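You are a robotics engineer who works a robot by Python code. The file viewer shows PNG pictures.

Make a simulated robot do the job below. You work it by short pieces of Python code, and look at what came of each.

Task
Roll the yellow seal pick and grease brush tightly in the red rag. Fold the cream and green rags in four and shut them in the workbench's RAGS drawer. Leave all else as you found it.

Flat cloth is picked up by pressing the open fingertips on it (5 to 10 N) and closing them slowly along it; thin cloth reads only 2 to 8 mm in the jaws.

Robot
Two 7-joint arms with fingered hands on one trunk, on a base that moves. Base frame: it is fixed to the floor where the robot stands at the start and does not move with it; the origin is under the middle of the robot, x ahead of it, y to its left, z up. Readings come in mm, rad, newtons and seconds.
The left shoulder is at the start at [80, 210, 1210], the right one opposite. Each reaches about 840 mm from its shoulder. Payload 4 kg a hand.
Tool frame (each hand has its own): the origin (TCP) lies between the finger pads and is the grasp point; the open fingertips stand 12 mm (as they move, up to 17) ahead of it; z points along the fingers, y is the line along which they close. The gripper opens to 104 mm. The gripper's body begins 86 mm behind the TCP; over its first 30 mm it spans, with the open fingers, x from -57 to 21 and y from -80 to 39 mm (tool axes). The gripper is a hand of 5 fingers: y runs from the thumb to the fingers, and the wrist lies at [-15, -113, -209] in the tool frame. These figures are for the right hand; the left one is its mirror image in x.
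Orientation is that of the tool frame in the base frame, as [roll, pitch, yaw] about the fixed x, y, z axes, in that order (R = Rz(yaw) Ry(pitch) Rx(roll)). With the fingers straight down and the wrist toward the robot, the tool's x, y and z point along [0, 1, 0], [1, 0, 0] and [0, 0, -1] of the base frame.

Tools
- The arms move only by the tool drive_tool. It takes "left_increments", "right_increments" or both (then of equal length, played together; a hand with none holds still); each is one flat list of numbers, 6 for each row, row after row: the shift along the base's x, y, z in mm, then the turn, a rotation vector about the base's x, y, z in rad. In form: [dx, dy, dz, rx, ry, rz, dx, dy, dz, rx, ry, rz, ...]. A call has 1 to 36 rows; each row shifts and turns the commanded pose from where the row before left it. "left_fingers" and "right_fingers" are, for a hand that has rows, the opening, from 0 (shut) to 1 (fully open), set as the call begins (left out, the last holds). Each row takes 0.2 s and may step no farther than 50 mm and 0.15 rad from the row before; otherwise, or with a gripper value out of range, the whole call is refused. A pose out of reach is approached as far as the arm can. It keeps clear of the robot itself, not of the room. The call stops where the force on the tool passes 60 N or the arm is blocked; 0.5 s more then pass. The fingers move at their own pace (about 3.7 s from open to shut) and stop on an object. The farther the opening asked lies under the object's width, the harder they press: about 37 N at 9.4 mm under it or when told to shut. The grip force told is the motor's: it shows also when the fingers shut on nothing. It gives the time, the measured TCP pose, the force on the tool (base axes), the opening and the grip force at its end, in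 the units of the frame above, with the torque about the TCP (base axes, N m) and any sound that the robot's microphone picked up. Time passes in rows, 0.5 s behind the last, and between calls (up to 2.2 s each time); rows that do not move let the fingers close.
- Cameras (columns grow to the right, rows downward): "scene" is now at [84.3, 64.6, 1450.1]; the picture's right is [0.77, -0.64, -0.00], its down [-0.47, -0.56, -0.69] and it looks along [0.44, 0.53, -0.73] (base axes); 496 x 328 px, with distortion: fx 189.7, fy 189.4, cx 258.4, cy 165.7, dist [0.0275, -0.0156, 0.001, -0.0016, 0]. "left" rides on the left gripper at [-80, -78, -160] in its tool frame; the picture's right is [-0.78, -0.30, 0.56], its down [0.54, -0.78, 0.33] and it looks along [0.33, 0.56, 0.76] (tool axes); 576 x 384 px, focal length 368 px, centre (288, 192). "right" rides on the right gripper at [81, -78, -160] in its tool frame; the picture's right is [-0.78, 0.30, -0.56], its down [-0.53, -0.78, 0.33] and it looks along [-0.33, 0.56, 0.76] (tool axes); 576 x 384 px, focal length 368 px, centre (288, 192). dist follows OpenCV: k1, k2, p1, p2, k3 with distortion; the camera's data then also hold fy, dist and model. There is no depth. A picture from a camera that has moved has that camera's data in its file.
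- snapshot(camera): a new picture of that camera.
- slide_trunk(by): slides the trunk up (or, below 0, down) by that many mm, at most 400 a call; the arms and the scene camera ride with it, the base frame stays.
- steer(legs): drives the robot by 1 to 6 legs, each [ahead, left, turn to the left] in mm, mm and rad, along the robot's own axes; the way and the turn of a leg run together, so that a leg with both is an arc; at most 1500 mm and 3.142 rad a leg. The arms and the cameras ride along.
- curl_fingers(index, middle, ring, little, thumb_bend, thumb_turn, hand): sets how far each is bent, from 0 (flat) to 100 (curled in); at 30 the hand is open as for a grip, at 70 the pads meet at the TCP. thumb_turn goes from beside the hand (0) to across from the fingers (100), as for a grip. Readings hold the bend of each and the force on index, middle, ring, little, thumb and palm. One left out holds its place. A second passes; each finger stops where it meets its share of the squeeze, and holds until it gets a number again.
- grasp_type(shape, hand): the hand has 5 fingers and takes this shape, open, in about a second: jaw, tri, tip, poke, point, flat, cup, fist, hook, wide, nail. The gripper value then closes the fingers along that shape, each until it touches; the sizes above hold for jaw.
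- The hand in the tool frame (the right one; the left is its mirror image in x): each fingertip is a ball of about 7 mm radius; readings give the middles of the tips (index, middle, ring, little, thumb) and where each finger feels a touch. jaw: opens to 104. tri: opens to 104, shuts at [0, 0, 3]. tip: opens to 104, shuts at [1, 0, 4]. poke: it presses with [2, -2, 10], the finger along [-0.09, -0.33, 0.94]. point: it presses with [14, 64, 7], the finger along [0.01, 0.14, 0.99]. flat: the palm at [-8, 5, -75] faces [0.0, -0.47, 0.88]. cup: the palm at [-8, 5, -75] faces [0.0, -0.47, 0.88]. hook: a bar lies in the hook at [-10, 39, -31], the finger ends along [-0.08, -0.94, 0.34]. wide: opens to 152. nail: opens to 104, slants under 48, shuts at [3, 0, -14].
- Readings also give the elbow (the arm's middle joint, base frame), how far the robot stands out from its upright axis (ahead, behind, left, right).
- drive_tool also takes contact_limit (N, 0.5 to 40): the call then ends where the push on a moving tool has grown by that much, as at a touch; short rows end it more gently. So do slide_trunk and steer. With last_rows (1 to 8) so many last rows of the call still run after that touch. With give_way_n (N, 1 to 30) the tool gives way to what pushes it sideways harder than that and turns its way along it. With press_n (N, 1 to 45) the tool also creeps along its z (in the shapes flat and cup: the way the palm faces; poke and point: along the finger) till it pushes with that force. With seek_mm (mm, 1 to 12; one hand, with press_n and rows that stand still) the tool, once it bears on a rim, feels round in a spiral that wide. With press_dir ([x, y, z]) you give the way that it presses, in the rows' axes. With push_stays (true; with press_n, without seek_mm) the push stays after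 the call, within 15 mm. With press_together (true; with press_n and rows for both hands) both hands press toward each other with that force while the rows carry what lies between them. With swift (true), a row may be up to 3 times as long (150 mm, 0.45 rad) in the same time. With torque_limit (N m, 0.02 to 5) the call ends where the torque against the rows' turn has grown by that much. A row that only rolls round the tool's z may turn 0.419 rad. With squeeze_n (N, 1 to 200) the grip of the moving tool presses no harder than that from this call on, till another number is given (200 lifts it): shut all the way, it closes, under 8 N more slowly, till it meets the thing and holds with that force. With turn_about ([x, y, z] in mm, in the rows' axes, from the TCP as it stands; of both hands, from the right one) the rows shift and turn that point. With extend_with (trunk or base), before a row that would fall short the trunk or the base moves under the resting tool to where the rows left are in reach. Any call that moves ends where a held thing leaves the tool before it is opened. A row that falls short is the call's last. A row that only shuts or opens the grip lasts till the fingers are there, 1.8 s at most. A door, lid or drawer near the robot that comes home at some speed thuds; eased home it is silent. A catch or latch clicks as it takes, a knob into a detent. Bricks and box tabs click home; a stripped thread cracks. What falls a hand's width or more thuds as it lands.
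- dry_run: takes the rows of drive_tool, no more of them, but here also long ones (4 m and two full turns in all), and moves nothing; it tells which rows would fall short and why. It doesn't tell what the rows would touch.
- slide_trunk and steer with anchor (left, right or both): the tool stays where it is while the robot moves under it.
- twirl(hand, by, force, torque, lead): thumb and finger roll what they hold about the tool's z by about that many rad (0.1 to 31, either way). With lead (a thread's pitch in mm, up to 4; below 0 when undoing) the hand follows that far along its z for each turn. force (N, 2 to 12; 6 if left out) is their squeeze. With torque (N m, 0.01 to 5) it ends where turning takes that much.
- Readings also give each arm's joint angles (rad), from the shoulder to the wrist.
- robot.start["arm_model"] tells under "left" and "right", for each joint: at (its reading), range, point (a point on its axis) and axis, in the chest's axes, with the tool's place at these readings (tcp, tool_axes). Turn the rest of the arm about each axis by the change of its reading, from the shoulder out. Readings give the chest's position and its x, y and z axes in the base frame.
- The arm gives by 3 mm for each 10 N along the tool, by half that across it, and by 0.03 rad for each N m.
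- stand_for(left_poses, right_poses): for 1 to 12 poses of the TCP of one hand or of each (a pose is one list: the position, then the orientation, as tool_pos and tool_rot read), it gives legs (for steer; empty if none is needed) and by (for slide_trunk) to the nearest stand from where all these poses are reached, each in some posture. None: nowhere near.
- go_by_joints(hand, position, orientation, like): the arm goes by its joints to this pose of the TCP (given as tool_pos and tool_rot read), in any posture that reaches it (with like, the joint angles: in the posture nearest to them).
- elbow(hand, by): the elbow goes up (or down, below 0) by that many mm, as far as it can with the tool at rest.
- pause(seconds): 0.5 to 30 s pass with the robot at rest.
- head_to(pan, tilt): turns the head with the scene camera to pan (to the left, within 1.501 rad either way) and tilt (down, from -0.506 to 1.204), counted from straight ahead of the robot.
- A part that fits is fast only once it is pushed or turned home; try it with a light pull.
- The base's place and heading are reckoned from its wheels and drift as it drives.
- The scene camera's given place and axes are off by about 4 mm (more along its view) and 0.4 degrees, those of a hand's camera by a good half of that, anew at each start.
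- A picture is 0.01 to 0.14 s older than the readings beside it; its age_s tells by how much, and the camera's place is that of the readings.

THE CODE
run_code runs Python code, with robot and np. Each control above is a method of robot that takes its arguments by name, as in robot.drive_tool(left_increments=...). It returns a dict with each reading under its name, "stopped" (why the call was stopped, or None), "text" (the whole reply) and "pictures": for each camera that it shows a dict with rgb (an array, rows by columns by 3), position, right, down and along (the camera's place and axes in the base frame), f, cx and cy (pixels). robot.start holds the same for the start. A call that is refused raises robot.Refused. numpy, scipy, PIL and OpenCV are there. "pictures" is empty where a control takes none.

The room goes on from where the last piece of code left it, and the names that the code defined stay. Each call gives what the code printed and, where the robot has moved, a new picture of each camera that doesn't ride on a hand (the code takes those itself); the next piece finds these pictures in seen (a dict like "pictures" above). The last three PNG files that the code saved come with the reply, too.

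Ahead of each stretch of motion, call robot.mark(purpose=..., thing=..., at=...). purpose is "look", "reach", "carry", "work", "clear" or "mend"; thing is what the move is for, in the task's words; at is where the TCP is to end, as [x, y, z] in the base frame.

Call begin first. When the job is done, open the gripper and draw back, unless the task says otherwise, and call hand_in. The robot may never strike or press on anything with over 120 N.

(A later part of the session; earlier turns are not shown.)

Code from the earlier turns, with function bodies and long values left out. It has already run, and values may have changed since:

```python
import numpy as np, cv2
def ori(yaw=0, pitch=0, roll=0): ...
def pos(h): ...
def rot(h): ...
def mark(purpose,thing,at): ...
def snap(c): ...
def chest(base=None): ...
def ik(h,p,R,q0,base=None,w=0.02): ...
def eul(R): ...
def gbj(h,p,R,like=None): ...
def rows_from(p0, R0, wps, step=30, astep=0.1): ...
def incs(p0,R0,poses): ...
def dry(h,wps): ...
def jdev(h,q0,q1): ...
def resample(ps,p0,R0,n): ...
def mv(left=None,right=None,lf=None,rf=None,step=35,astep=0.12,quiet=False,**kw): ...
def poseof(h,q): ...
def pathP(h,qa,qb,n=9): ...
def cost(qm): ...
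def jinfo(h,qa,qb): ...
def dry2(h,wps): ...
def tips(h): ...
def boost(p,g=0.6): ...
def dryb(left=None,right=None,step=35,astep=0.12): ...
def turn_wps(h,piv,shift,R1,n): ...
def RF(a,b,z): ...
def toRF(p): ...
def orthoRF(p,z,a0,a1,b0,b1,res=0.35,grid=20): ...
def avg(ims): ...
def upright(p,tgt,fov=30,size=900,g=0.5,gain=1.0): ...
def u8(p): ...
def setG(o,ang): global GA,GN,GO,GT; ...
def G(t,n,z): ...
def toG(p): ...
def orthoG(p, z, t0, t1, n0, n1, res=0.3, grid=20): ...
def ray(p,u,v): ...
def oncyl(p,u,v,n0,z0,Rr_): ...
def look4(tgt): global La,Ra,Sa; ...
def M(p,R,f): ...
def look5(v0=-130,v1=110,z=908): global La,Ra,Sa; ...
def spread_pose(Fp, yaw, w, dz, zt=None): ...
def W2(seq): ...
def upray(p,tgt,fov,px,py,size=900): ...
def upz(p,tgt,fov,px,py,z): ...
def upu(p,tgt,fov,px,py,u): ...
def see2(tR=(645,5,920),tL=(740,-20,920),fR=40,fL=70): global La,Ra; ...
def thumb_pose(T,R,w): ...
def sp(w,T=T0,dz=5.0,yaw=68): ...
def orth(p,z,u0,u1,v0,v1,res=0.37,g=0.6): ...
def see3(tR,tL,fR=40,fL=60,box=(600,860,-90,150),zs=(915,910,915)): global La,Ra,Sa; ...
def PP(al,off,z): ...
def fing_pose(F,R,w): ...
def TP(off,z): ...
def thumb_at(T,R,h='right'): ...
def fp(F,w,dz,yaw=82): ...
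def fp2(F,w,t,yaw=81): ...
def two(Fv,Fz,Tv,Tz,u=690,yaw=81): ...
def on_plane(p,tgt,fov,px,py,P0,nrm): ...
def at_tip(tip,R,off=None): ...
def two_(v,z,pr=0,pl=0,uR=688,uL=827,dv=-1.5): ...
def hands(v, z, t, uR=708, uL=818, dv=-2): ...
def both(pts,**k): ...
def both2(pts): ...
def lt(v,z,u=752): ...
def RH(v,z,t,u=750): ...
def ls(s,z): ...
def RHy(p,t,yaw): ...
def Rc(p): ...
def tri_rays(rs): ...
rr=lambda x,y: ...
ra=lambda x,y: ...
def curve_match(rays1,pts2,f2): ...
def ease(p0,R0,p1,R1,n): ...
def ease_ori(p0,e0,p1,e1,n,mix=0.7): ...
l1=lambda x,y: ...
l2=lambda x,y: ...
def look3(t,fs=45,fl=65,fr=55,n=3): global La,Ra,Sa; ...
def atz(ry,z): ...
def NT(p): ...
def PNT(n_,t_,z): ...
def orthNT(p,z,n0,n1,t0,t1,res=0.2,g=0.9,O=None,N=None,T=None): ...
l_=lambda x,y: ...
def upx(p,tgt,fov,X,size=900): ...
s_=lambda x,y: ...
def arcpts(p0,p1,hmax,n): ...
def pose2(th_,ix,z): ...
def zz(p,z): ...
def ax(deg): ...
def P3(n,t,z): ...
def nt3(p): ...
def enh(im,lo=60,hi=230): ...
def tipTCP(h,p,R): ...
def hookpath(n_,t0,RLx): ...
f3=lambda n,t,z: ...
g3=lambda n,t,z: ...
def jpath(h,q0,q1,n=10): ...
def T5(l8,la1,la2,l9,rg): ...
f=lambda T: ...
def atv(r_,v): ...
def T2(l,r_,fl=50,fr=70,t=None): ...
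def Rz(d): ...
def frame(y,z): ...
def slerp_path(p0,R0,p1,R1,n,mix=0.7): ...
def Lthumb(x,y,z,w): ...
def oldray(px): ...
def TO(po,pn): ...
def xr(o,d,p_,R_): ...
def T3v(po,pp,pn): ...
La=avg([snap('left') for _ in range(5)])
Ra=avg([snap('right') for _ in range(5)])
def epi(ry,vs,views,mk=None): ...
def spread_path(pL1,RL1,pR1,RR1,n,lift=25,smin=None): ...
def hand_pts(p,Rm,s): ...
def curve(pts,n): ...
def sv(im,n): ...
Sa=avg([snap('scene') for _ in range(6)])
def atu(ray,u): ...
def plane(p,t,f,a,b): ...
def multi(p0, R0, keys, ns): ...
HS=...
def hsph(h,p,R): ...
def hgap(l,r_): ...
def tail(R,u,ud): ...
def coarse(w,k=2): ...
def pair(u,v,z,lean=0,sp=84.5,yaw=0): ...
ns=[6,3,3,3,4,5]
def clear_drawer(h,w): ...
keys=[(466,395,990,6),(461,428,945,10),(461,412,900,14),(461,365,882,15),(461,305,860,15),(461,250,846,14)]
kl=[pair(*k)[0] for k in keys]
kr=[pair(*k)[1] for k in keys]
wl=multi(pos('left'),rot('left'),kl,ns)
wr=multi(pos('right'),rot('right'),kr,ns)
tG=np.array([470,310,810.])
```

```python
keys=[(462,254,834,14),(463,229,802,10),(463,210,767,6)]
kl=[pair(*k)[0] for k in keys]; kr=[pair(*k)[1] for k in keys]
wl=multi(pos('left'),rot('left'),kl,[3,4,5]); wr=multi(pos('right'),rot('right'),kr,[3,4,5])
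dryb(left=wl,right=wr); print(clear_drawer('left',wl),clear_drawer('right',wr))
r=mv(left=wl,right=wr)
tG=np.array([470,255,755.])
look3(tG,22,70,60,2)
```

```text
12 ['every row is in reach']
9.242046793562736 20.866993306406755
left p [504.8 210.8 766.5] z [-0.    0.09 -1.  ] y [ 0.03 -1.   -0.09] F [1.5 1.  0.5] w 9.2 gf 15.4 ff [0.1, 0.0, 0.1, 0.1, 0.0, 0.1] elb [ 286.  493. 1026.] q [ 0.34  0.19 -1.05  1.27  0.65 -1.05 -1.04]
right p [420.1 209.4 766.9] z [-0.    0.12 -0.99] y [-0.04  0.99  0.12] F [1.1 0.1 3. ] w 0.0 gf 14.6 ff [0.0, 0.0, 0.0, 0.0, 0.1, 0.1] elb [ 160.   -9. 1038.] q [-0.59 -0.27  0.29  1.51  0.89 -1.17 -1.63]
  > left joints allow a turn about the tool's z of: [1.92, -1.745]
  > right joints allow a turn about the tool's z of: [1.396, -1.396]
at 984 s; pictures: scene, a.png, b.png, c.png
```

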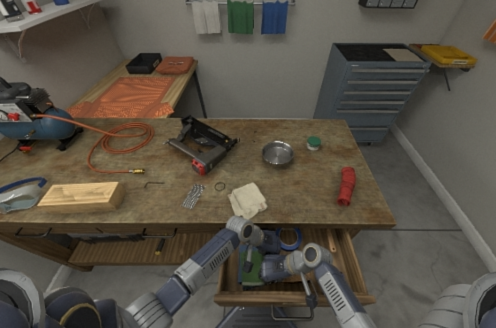

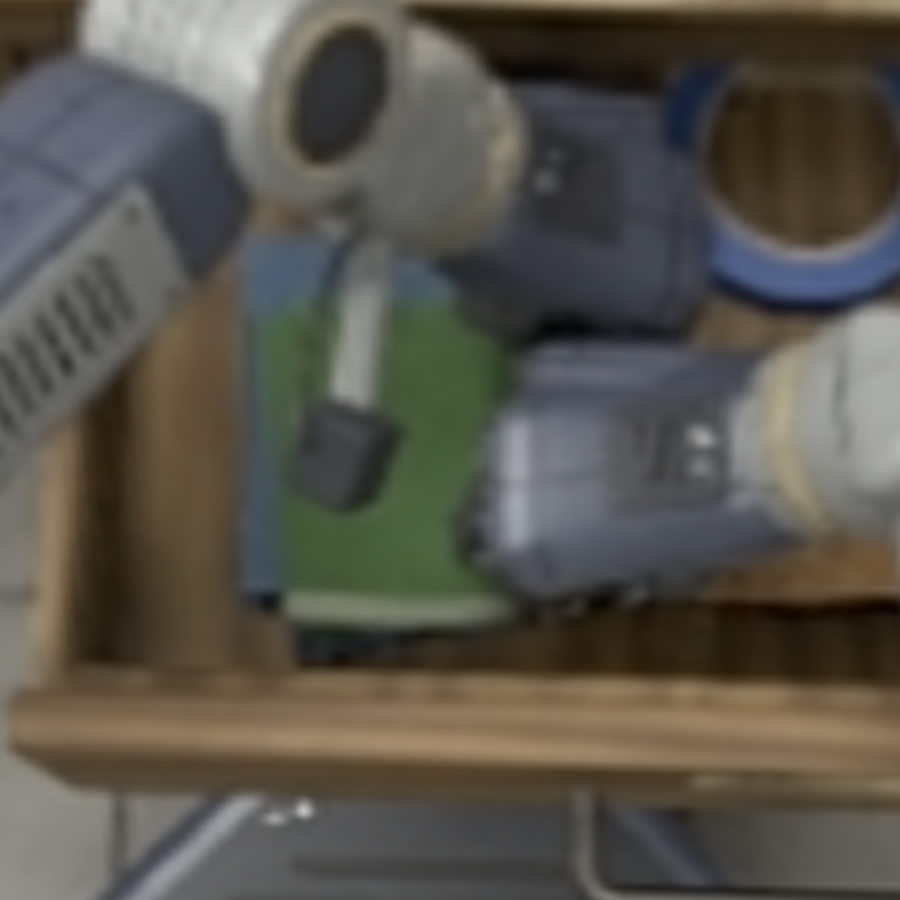

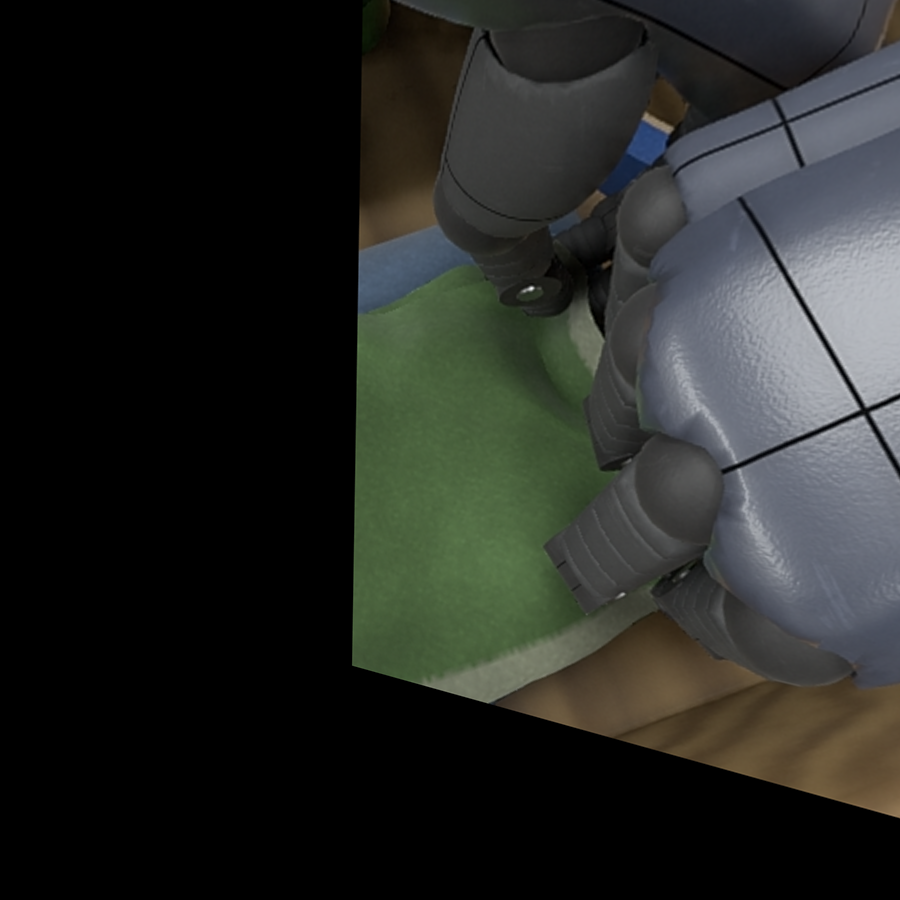

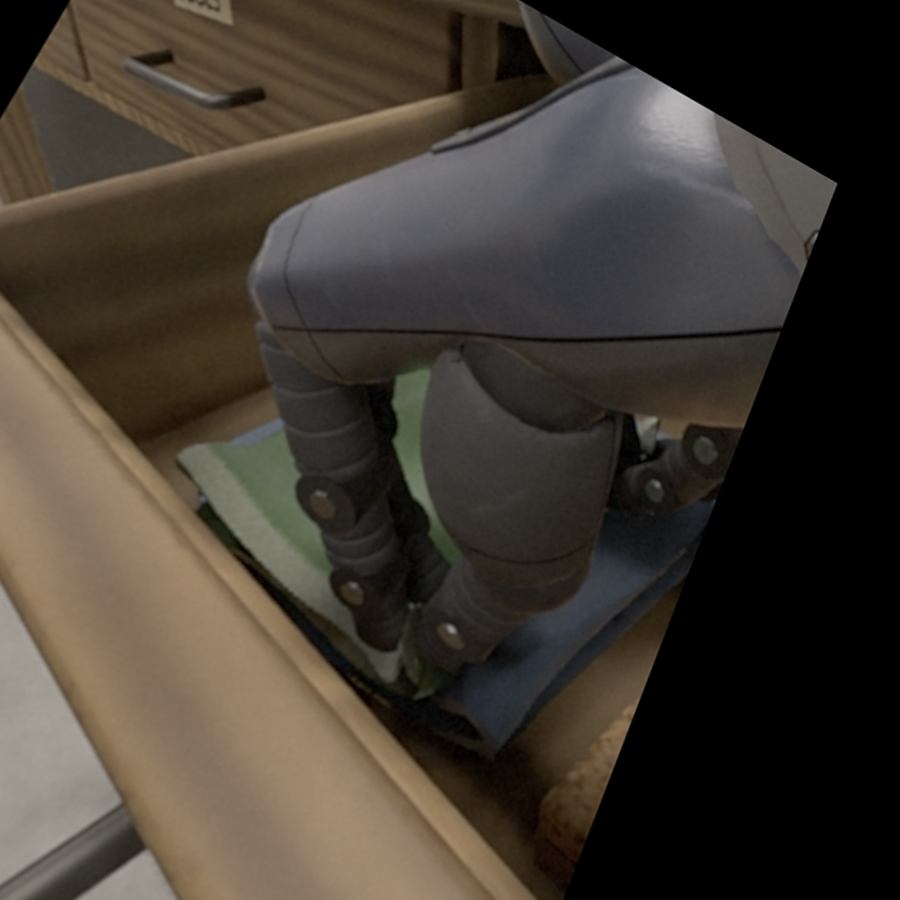

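```python
keys=[(463,207,775,6),(463,205,783,6),(463,205,830,4),(465,230,930,0)]
kl=[pair(*k)[0] for k in keys]; kr=[pair(*k)[1] for k in keys]
wl=multi(pos('left'),rot('left'),kl,[3,4,4,6]); wr=multi(pos('right'),rot('right'),kr,[3,4,4,6])
print(clear_drawer('left',wl),clear_drawer('right',wr))
mark('clear','green rag',kr[-1][0])
r=mv(left=wl[:11],right=wr[:11],lf=0.28,rf=0.28)
look3(tG,22,60,55,2)
```

```text
9.271870328957675 20.293637536567175
left p [506.1 205.1 830. ] z [-0.    0.06 -1.  ] y [ 0.04 -1.   -0.06] F [ 0.1  1.7 -1.1] w 28.8 gf 0.0 ff [0.0, 0.0, 0.0, 0.1, 0.0, 0.1] elb [ 281.  493. 1025.] q [ 0.36  0.18 -1.02  1.48  0.63 -1.21 -0.96]
right p [421.5 204.3 830.2] z [-0.01  0.08 -1.  ] y [-0.03  1.    0.08] F [2.  1.  0.5] w 31.0 gf 0.1 ff [0.0, 0.0, 0.1, 0.1, 0.1, 0.0] elb [ 153.  -12. 1041.] q [-0.59 -0.3   0.3   1.75  0.82 -1.33 -1.45]
  > left joints allow a turn about the tool's z of: [2.618, -1.571]
  > right joints allow a turn about the tool's z of: [1.396, -1.222]
at 986 s; pictures: scene, a.png, b.png, c.png
```

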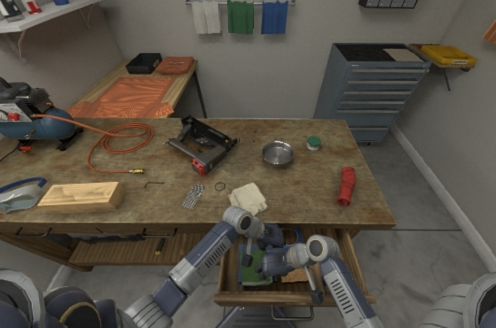

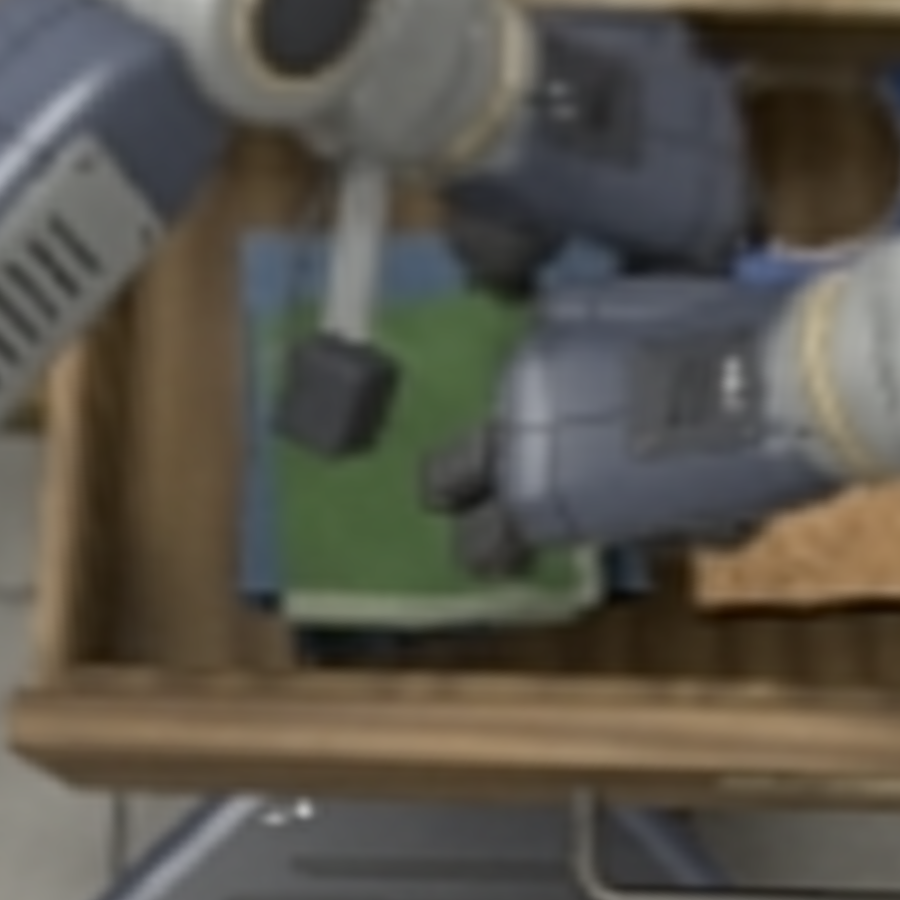

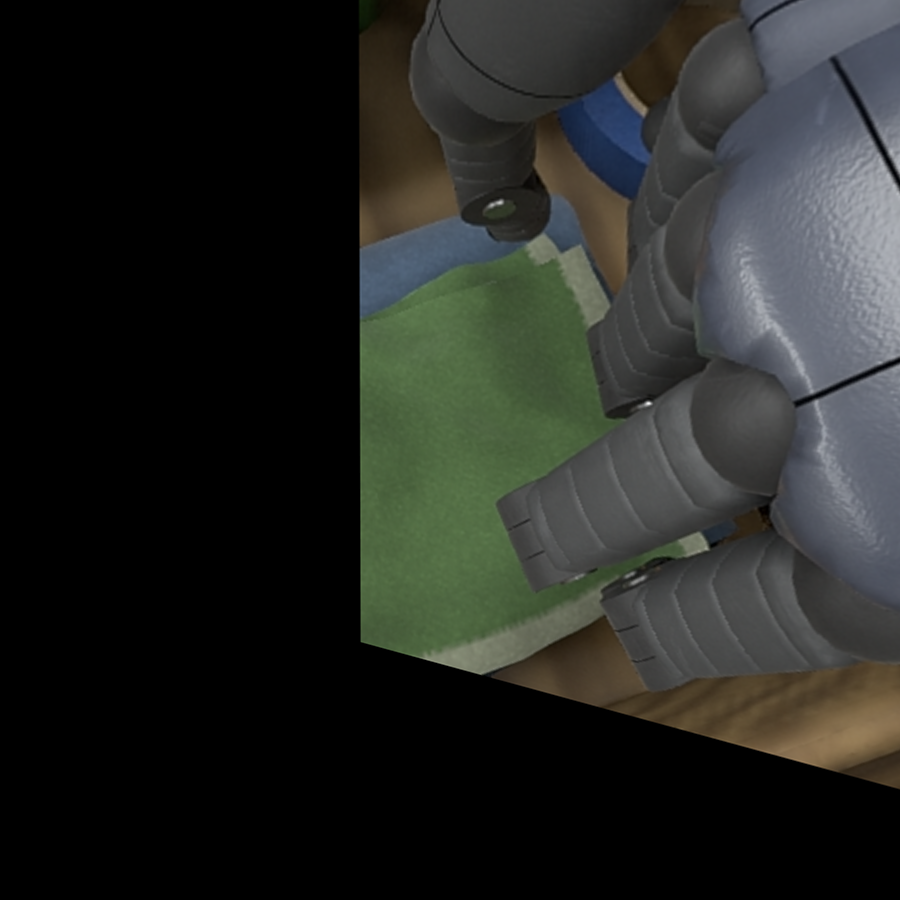

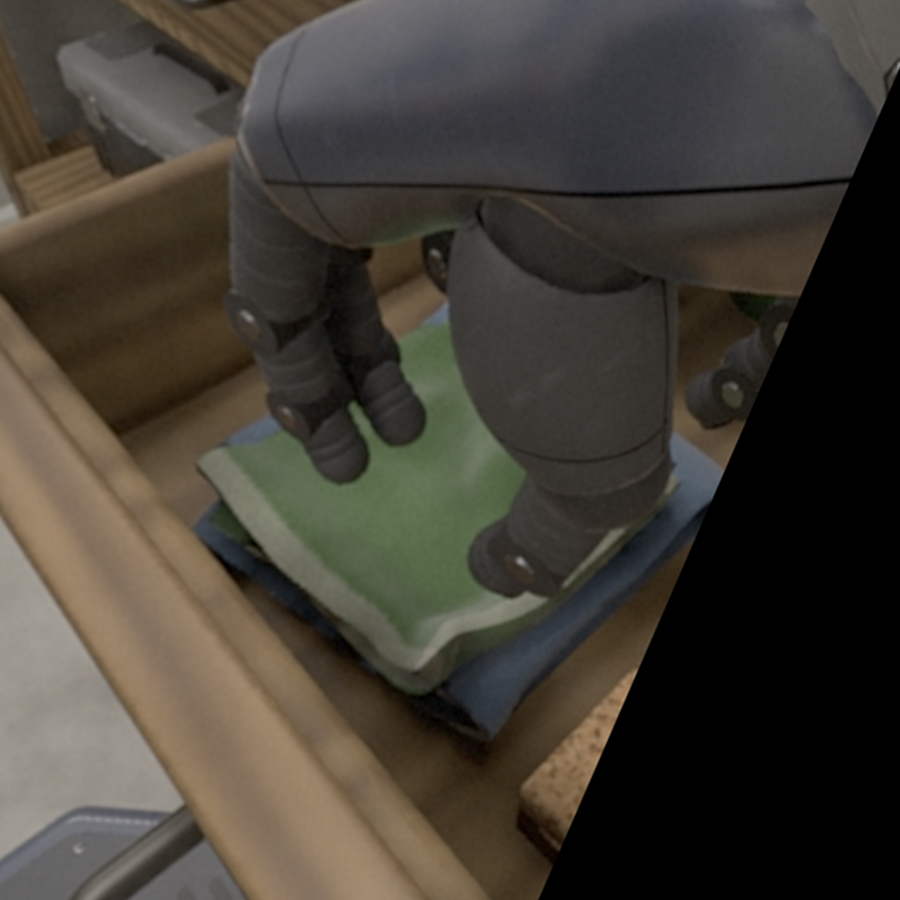

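```python
Sa=avg([snap('scene') for _ in range(8)])
sv(orth(Sa,908,560,790,170,420,0.28,0.9),'a.png')
```

```text
at 986 s; pictures: a.png
```

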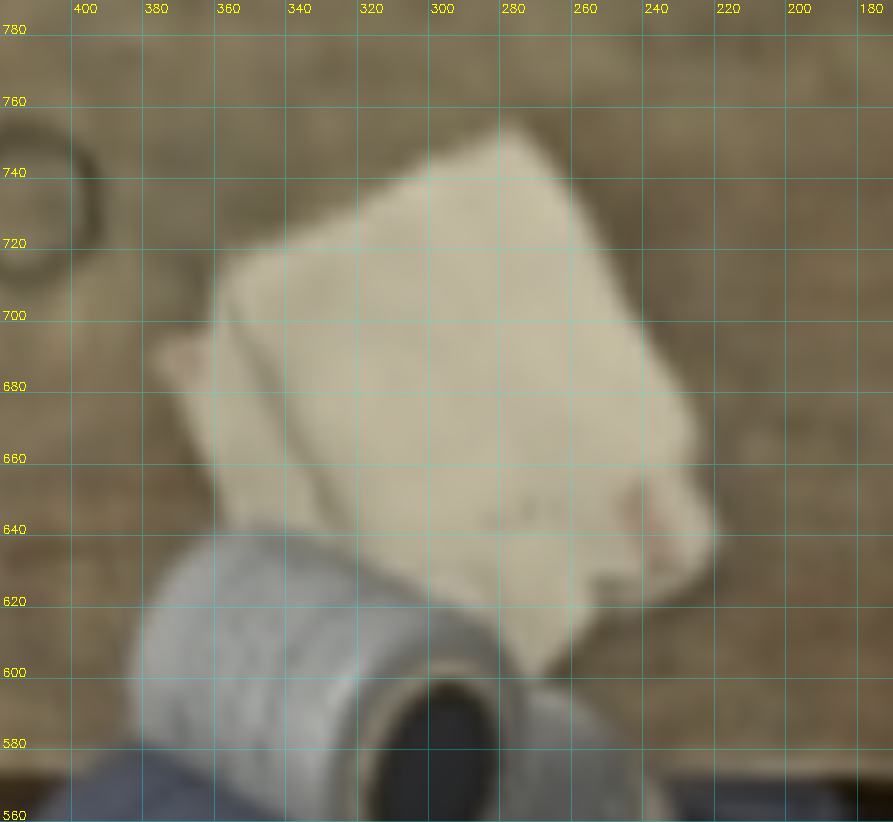

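```python
keys=[(465,212,950,2,86,2),(560,215,1000,0,92,15),(650,205,1000,0,100,28)]
kl=[pair(*k)[0] for k in keys]; kr=[pair(*k)[1] for k in keys]
wl=multi(pos('left'),rot('left'),kl,[6,6,7]); wr=multi(pos('right'),rot('right'),kr,[6,6,7])
print(clear_drawer('left',wl),clear_drawer('right',wr),min(hgap(a,b) for a,b in zip(wl,wr)))
fin=pair(692,258,915,0,85,30)
dryb(left=wl+[fin[0]+(5,)],right=wr+[fin[1]+(5,)])
```

```text
8.562896844725223 28.541544381899023 8.644652588730992
24 ['every row is in reach']
at 986 s; pictures: scene
```

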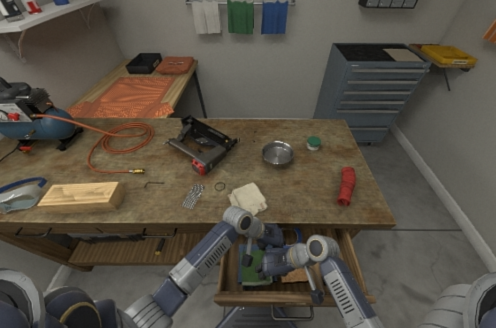

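```python
keys=[(465,225,950,2,86,2),(545,275,1000,0,96,16)]
kl=[pair(*k)[0] for k in keys]; kr=[pair(*k)[1] for k in keys]
wl=multi(pos('left'),rot('left'),kl,[6,7]); wr=multi(pos('right'),rot('right'),kr,[6,7])
print(clear_drawer('left',wl),clear_drawer('right',wr),min(hgap(a,b) for a,b in zip(wl,wr)))
mark('reach','cream rag',fin[1][0])
r=mv(left=wl,right=wr)
tG=np.array([665,290,908.])
look3(tG,20,40,35,4)
```

```text
8.594438490311099 28.557632657199505 8.727461057836344
left p [ 590.4  289.9 1000.5] z [ 0.   -0.01 -1.  ] y [ 0.31 -0.95  0.01] F [ 0.1 -0.5 -1.3] w 28.8 gf 0.1 ff [0.1, 0.1, 0.1, 0.0, 0.0, 0.0] elb [ 347.  529. 1046.] q [ 0.46  0.46 -0.81  1.79  0.82 -1.58 -0.66]
right p [498.9 260.7 999.8] z [ 0.    0.01 -1.  ] y [-0.31  0.95  0.01] F [ 1.  -0.1  1.2] w 31.0 gf 0.0 ff [0.0, 0.1, 0.0, 0.0, 0.0, 0.0] elb [ 314.   83. 1032.] q [-0.51  0.34  0.18  1.8   0.66 -2.01 -1.21]
  > left joints allow a turn about the tool's z of: [2.967, -1.745]
  > right joints allow a turn about the tool's z of: [3.316, 0.0]
at 990 s; pictures: scene, a.png, b.png, c.png
```

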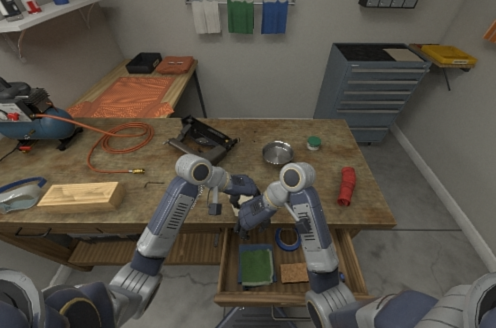

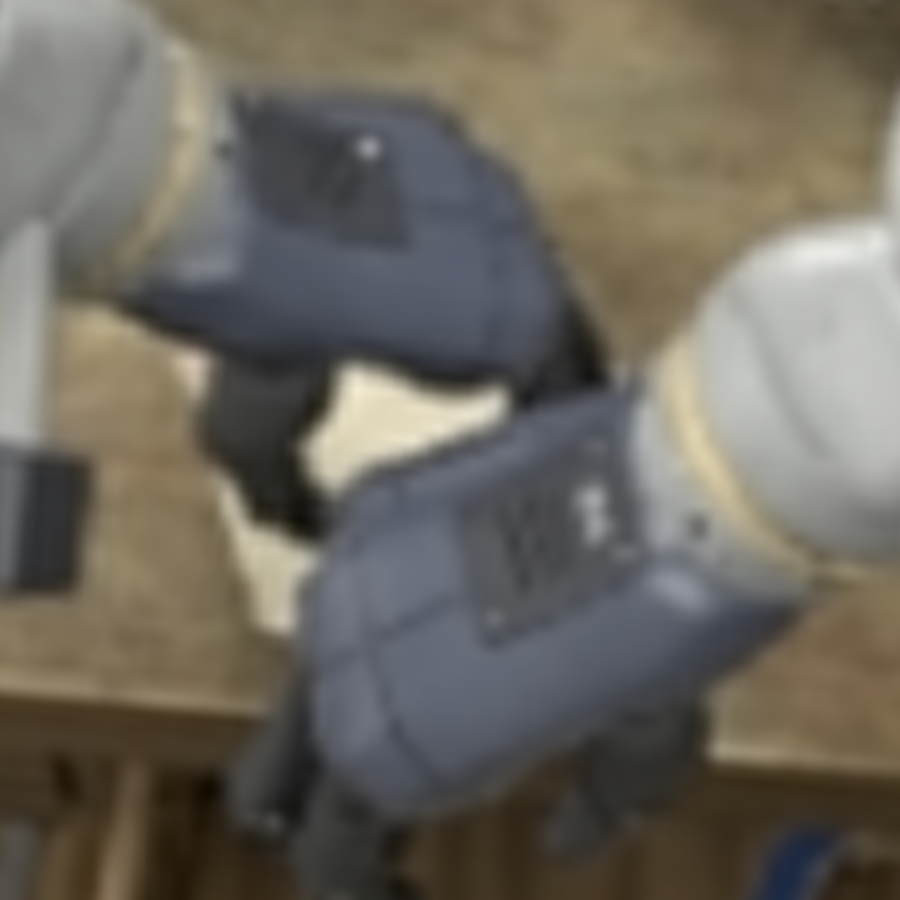

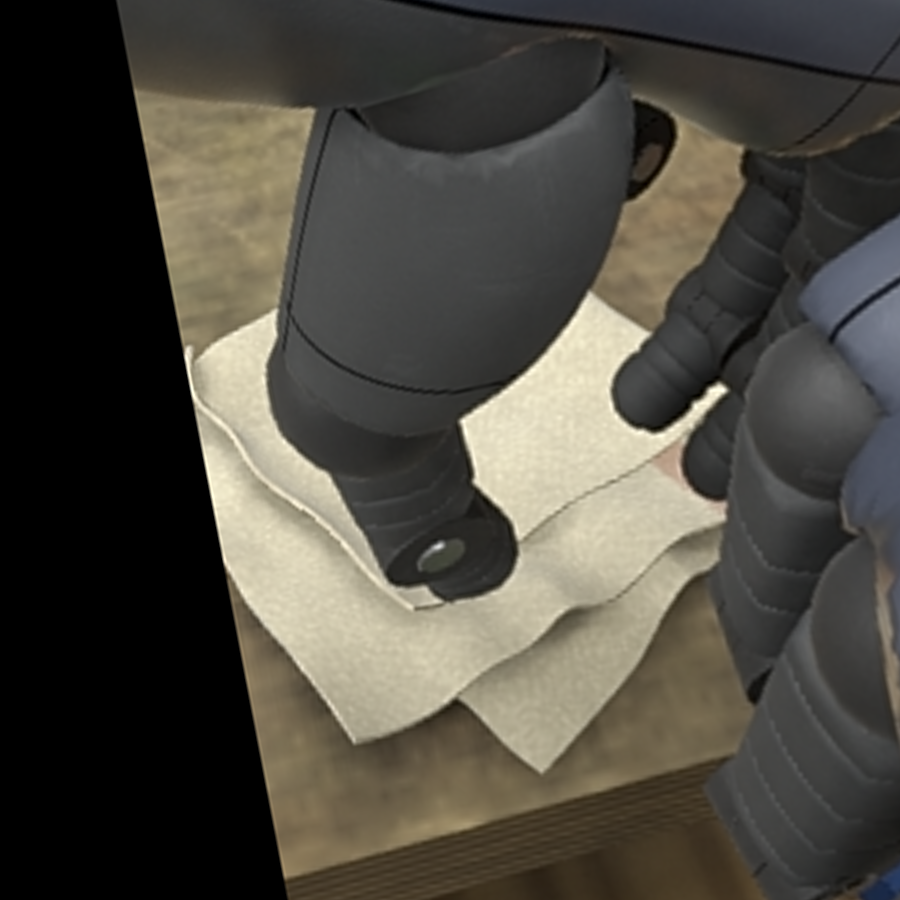

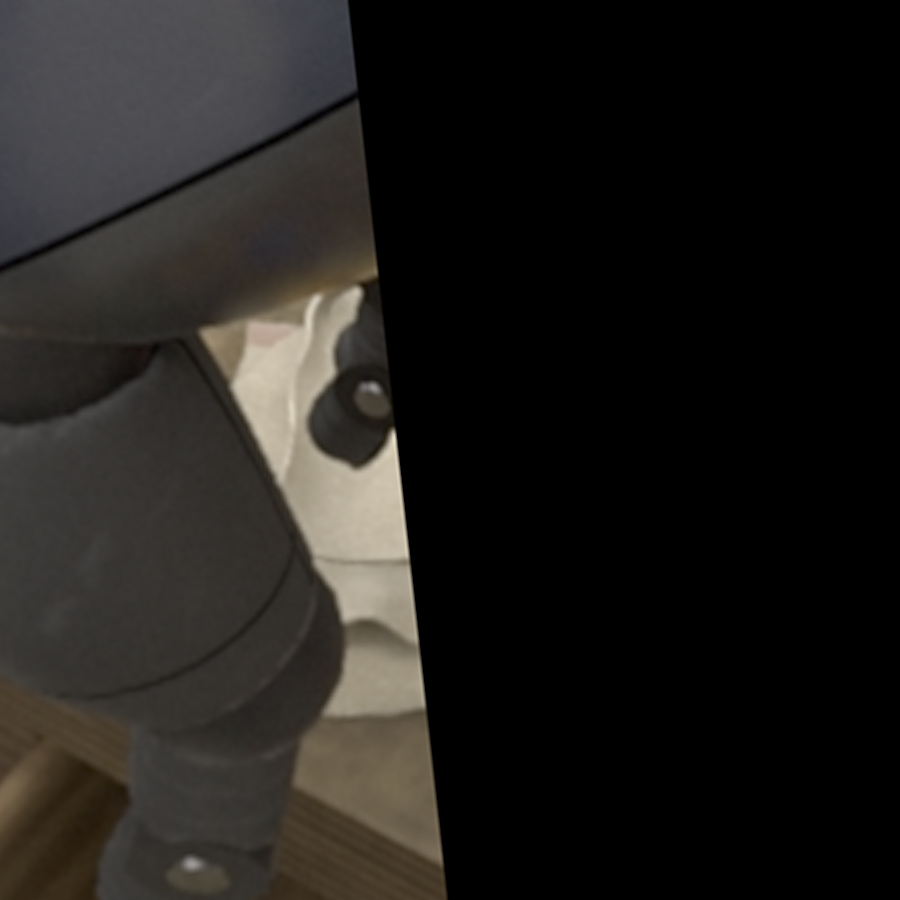

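```python
sv(orth(La,905,560,790,170,420,0.28,0.9),'b.png')
sv(orth(Sa,755,370,590,140,380,0.28,0.7),'a.png')
for nm,p in [('top',(413,608)),('mid',(356,743)),('bot',(543,773))]:
    X=atz(upray(La,tG,40,*p),905); print(nm,X.round(),np.round(nt3(X)))
```

```text
top [626. 310. 905.] [ 58.  38. 905.]
mid [597. 331. 905.] [ 44.  70. 905.]
bot [579. 294. 905.] [ 10.  47. 905.]
at 990 s; pictures: b.png, a.png
```

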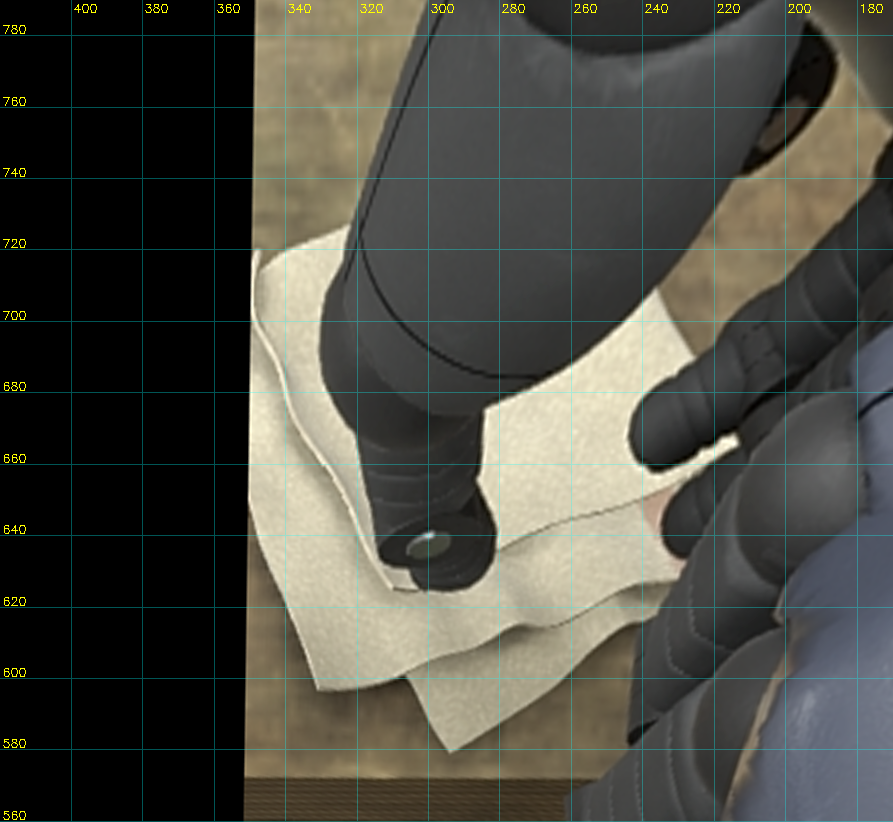

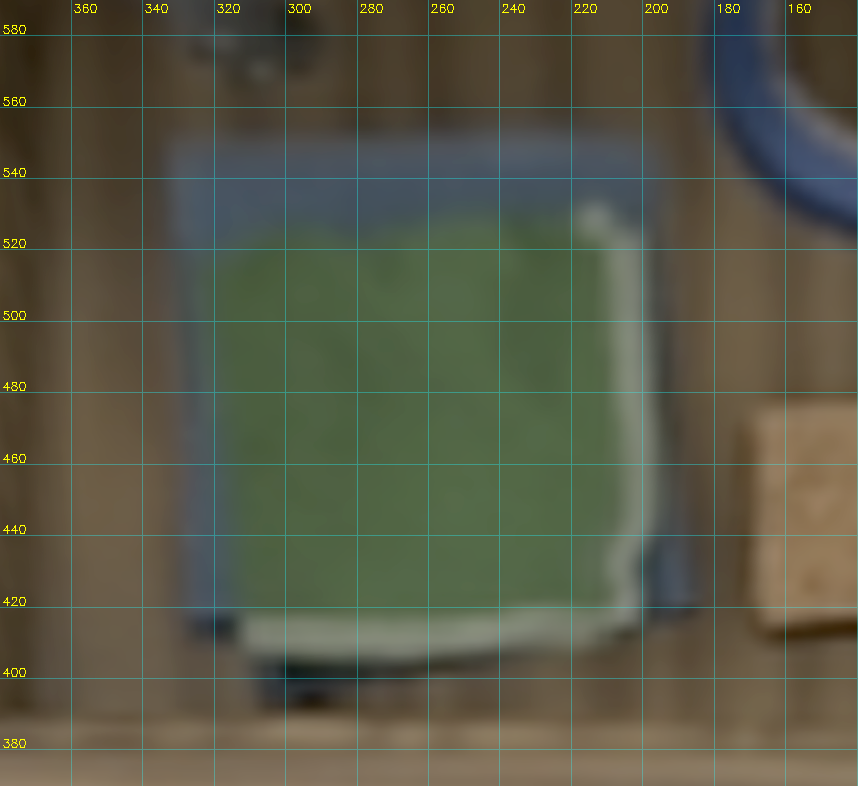

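```python
Rc=ori(-10,46,0)
def tcpF(F,R,yf): return np.array(F,float)-R@np.array([0.4,yf,4.])
F0=np.array([597.5,289,909.])
A0=tcpF(F0+[0,0,25],Rc,28); A1=tcpF(F0+[0,0,2],Rc,28)
print(A1, 'thumb',A1+Rc@np.array([0,-28,1.5]))
wl=multi(pos('left'),rot('left'),[(np.array([565,300,965.]),ori(-35,22,0)),(A0+[-8,0,0],Rc),(A1,Rc)],[8,8,3])
RS=ori(8,3,72); PS=np.array([630,60,1080.])
wr=multi(pos('right'),rot('right'),[(np.array([540,130,1040.]),ori(70,5,25)),(PS,RS)],[9,10])
dryb(left=wl,right=wr); print([round(hgap(a,b)) for a,b in zip(wl,wr)])
tailL=[(A1+[-28,0,0],Rc,2),(np.array([590,300,1020.]),ori(-10,25,0),5),(np.array([630,300,1245.]),ori(-10,0,0),8)]
dryb(left=wl+tailL)
```

```text
[575.442 292.483 893.637] thumb [557.35  295.673 872.454]
19 ['every row is in reach']
[14, 11, 15, 35, 40, 52, 67, 84, 97, 110, 125, 141, 157, 174, 189, 205, 218, 230, 238]
34 ["left hand would fall short: row 26 (row 26: the arm would meet the robot's body; short by 18.0 mm and 0.052 rad; another posture of the arm reaches the last pose; with extend_with the robot looks for a place from which the rows are in reach)"]
at 990 s; pictures: scene
```

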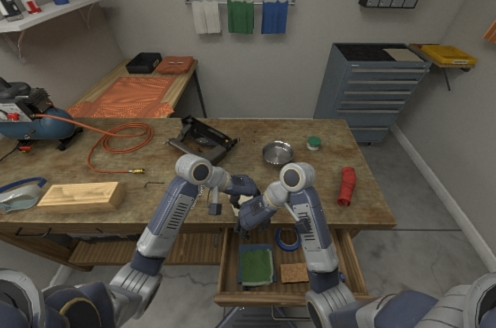

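```python
for tl in [[(A1+[-28,0,0],Rc,2),(np.array([640,300,1010.]),ori(-10,20,0),6),(np.array([690,300,1245.]),ori(-10,0,0),8)],
           [(A1+[-28,0,0],Rc,2),(np.array([610,300,1000.]),ori(-20,5,0),7),(np.array([680,300,1245.]),ori(-10,0,0),8)]]:
    dryb(left=wl+tl)
HS0=HS.copy()
print(clear_drawer('left',wl[:-3]),clear_drawer('right',wr))
```

```text
35 ['every row is in reach']
36 ['every row is in reach']
12.24384438882521 112.5152317606532
at 990 s; pictures: scene
```

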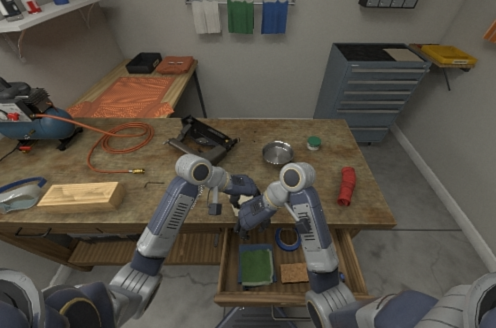

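```python
mark('mend','cream rag',A1)
wr2=multi(pos('right'),rot('right'),[(np.array([540,130,1040.]),ori(70,5,25)),(PS,RS)],[8,8])
dryb(left=wl[:16],right=wr2)
r=mv(left=wl[:16],right=wr2,lf=0.4,rf=0.33)
print(tips('left')[[0,1,4]])
tG=np.array([600,295,905.])
look3(tG,18,40,25,3)
```

```text
16 ['every row is in reach']
Traceback (most recent call last):
  File "code513", line 4, in <module>
    r=mv(left=wl[:16],right=wr2,lf=0.4,rf=0.33)
  File "code15", line 18, in mv
    r=upd(robot.drive_tool(**a,**kw))
          ~~~~~~~~~~~~~~~~^^^^^^^^^^
Refused: row 9 steps farther than a row can; nothing moved
at 990 s; pictures: scene
```

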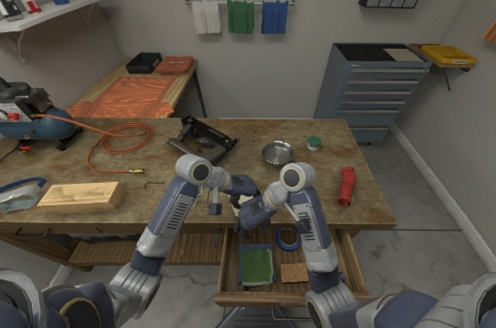

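```python
wl=multi(pos('left'),rot('left'),[(np.array([565,300,965.]),ori(-35,22,0)),(A0+[-8,0,0],Rc)],[11,10])
wr2=multi(pos('right'),rot('right'),[(np.array([540,130,1040.]),ori(70,5,25)),(PS,RS)],[9,12])
dryb(left=wl,right=wr2); print(min(hgap(a,b) for a,b in zip(wl,wr2)))
r=mv(left=wl,right=wr2,lf=0.4,rf=0.33)
print(tips('left')[[0,1,4]])
tG=np.array([600,295,905.])
look3(tG,18,40,25,3)
```

```text
21 ['every row is in reach']
11.577799619529607
left p [567.6 291.8 916.3] z [ 0.71 -0.12 -0.7 ] y [ 0.69 -0.12  0.72] F [0.7 1.  1.1] w 40.4 gf 0.0 ff [0.1, 0.0, 0.0, 0.1, 0.0, 0.0] elb [  88.  482. 1067.] q [-0.08 -0.49 -0.39  1.67  0.79  0.39 -0.91]
right p [ 630.4   59.1 1079.6] z [-0.08  0.95 -0.31] y [1.   0.09 0.02] F [-1.  -1.9 -0.2] w 34.2 gf 0.0 ff [0.0, 0.1, 0.0, 0.1, 0.0, 0.0] elb [ 287.  -13. 1029.] q [ 0.83  0.29 -0.3   1.56  1.41 -1.58  0.07]
  > left joints allow a turn about the tool's z of: [3.316, -1.047]
  > right joints allow a turn about the tool's z of: [2.793, -1.396]
[[587.756 279.419 933.939]
 [590.899 297.143 932.666]
 [548.985 294.479 893.545]]
Traceback (most recent call last):
  File "code514", line 7, in <module>
    look3(tG,18,40,25,3)
    ~~~~~^^^^^^^^^^^^^^^
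  File "code273", line 6, in look3
    Image.fromarray(upright(Sa,t,fs,900,0.9,1.3)).save('a.png')
                    ~~~~~~~^^^^^^^^^^^^^^^^^^^^^
  File "code68", line 11, in upright
    uv=proj(p,X).astype(np.float32)
       ~~~~^^^^^
  File "code2", line 18, in proj
    c=(X-np.array(p['position']))@Rc(p).T
                                  ~~^^^
TypeError: 'numpy.ndarray' object is not callable
at 995 s; pictures: scene
```

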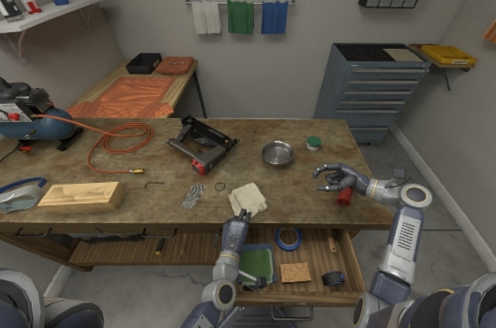

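```python
RcL=Rc.copy()
def Rc(p): return np.array([p['right'],p['down'],p['along']],float)
look3(tG,18,40,25,3)
sv(orth(La,902,560,680,230,360,0.15,0.9),'c.png')
```

```text
at 995 s; pictures: a.png, b.png, c.png
```

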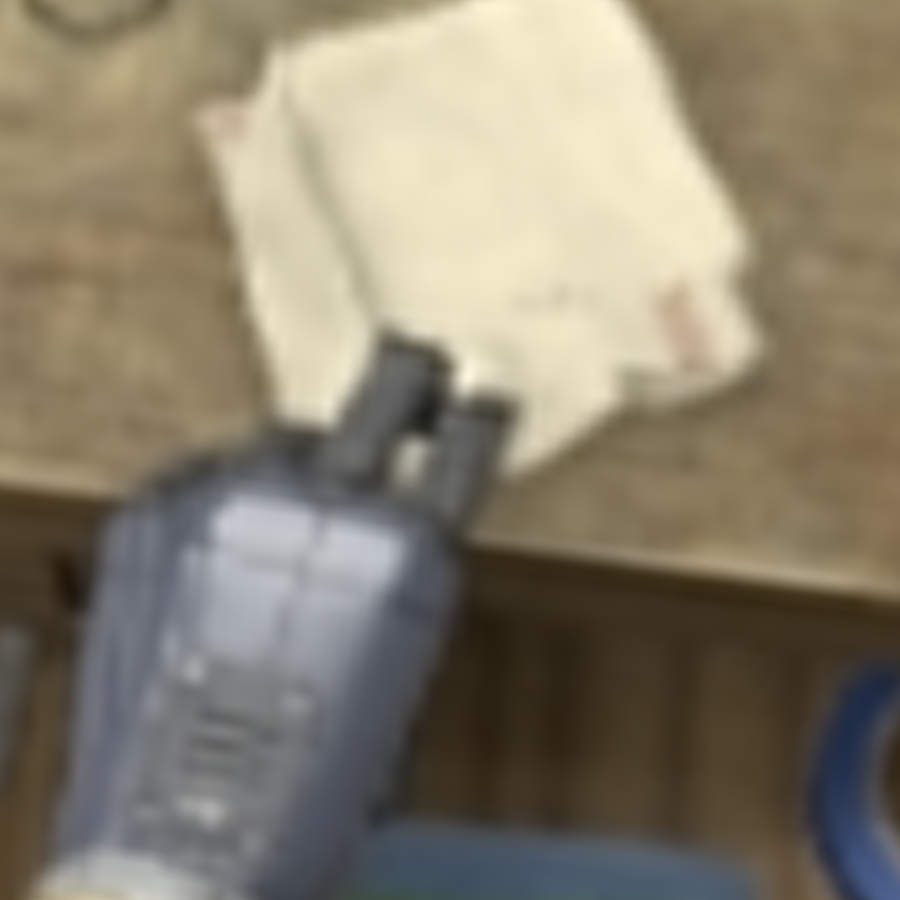

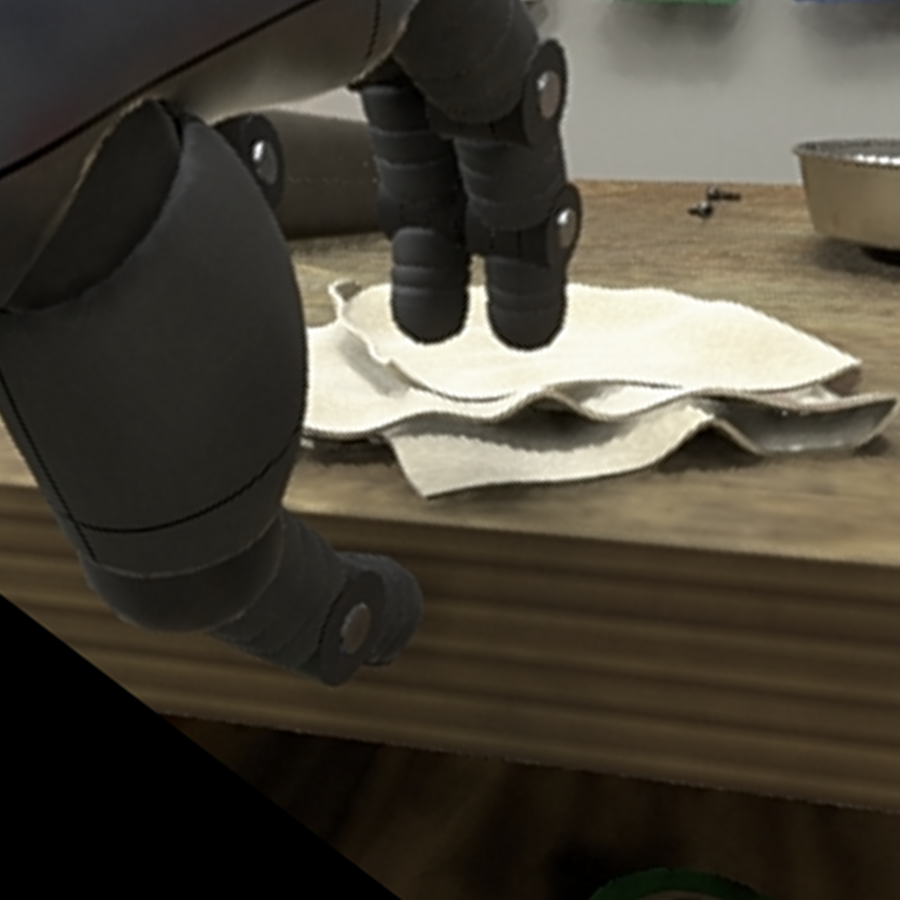

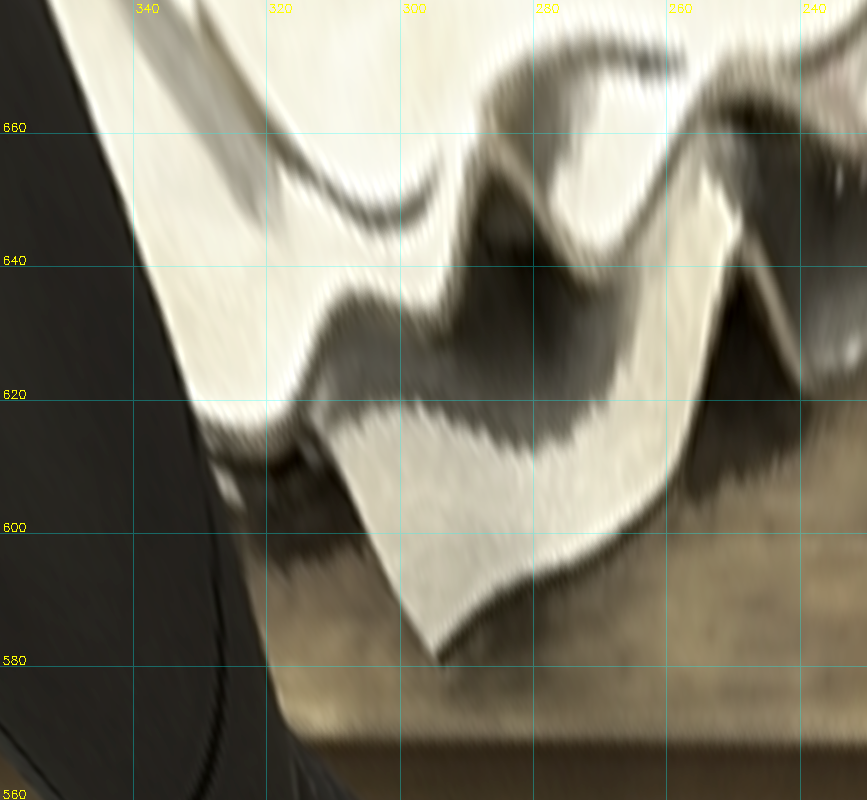

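```python
F0=np.array([597.5,290,911.5])
A1=tcpF(F0,RcL,27.5)
mark('mend','cream rag',A1+np.array([-20,0,0]))
r=mv(left=[(A1+[-2,0,8],RcL,2),(A1,RcL,2)])
print(tips('left')[[0,1,4]])
r=mv(left=[(A1,RcL,5)],press_n=5,press_dir=[0,0,-1])
print(tips('left')[[0,1,4]])
look3(tG,18,40,25,2)
```

```text
left p [576.2 292.9 895.2] z [ 0.71 -0.12 -0.69] y [ 0.68 -0.12  0.72] F [1.1 2.5 1.2] w 40.4 gf 0.0 ff [0.0, 0.0, 0.0, 0.1, 0.0, 0.0] elb [ 104.  487. 1058.] q [-0.13 -0.44 -0.36  1.57  0.76  0.44 -0.83]
  > left joints allow a turn about the tool's z of: [1.396, -1.222]
[[596.19  280.488 912.975]
 [599.36  298.21  911.738]
 [557.728 295.617 872.313]]
left p [575.7 293.6 891. ] z [ 0.71 -0.12 -0.69] y [ 0.68 -0.12  0.72] F [-0.2  2.   3.1] w 41.0 gf 0.0 ff [0.1, 0.0, 0.0, 0.0, 0.0, 0.0] elb [ 106.  489. 1057.] q [-0.14 -0.43 -0.35  1.56  0.75  0.46 -0.82]
  > left joints allow a turn about the tool's z of: [1.396, -1.222]
[[595.692 281.157 908.801]
 [600.076 298.154 909.469]
 [557.279 296.237 868.075]]
at 998 s; pictures: scene, a.png, b.png, c.png
```

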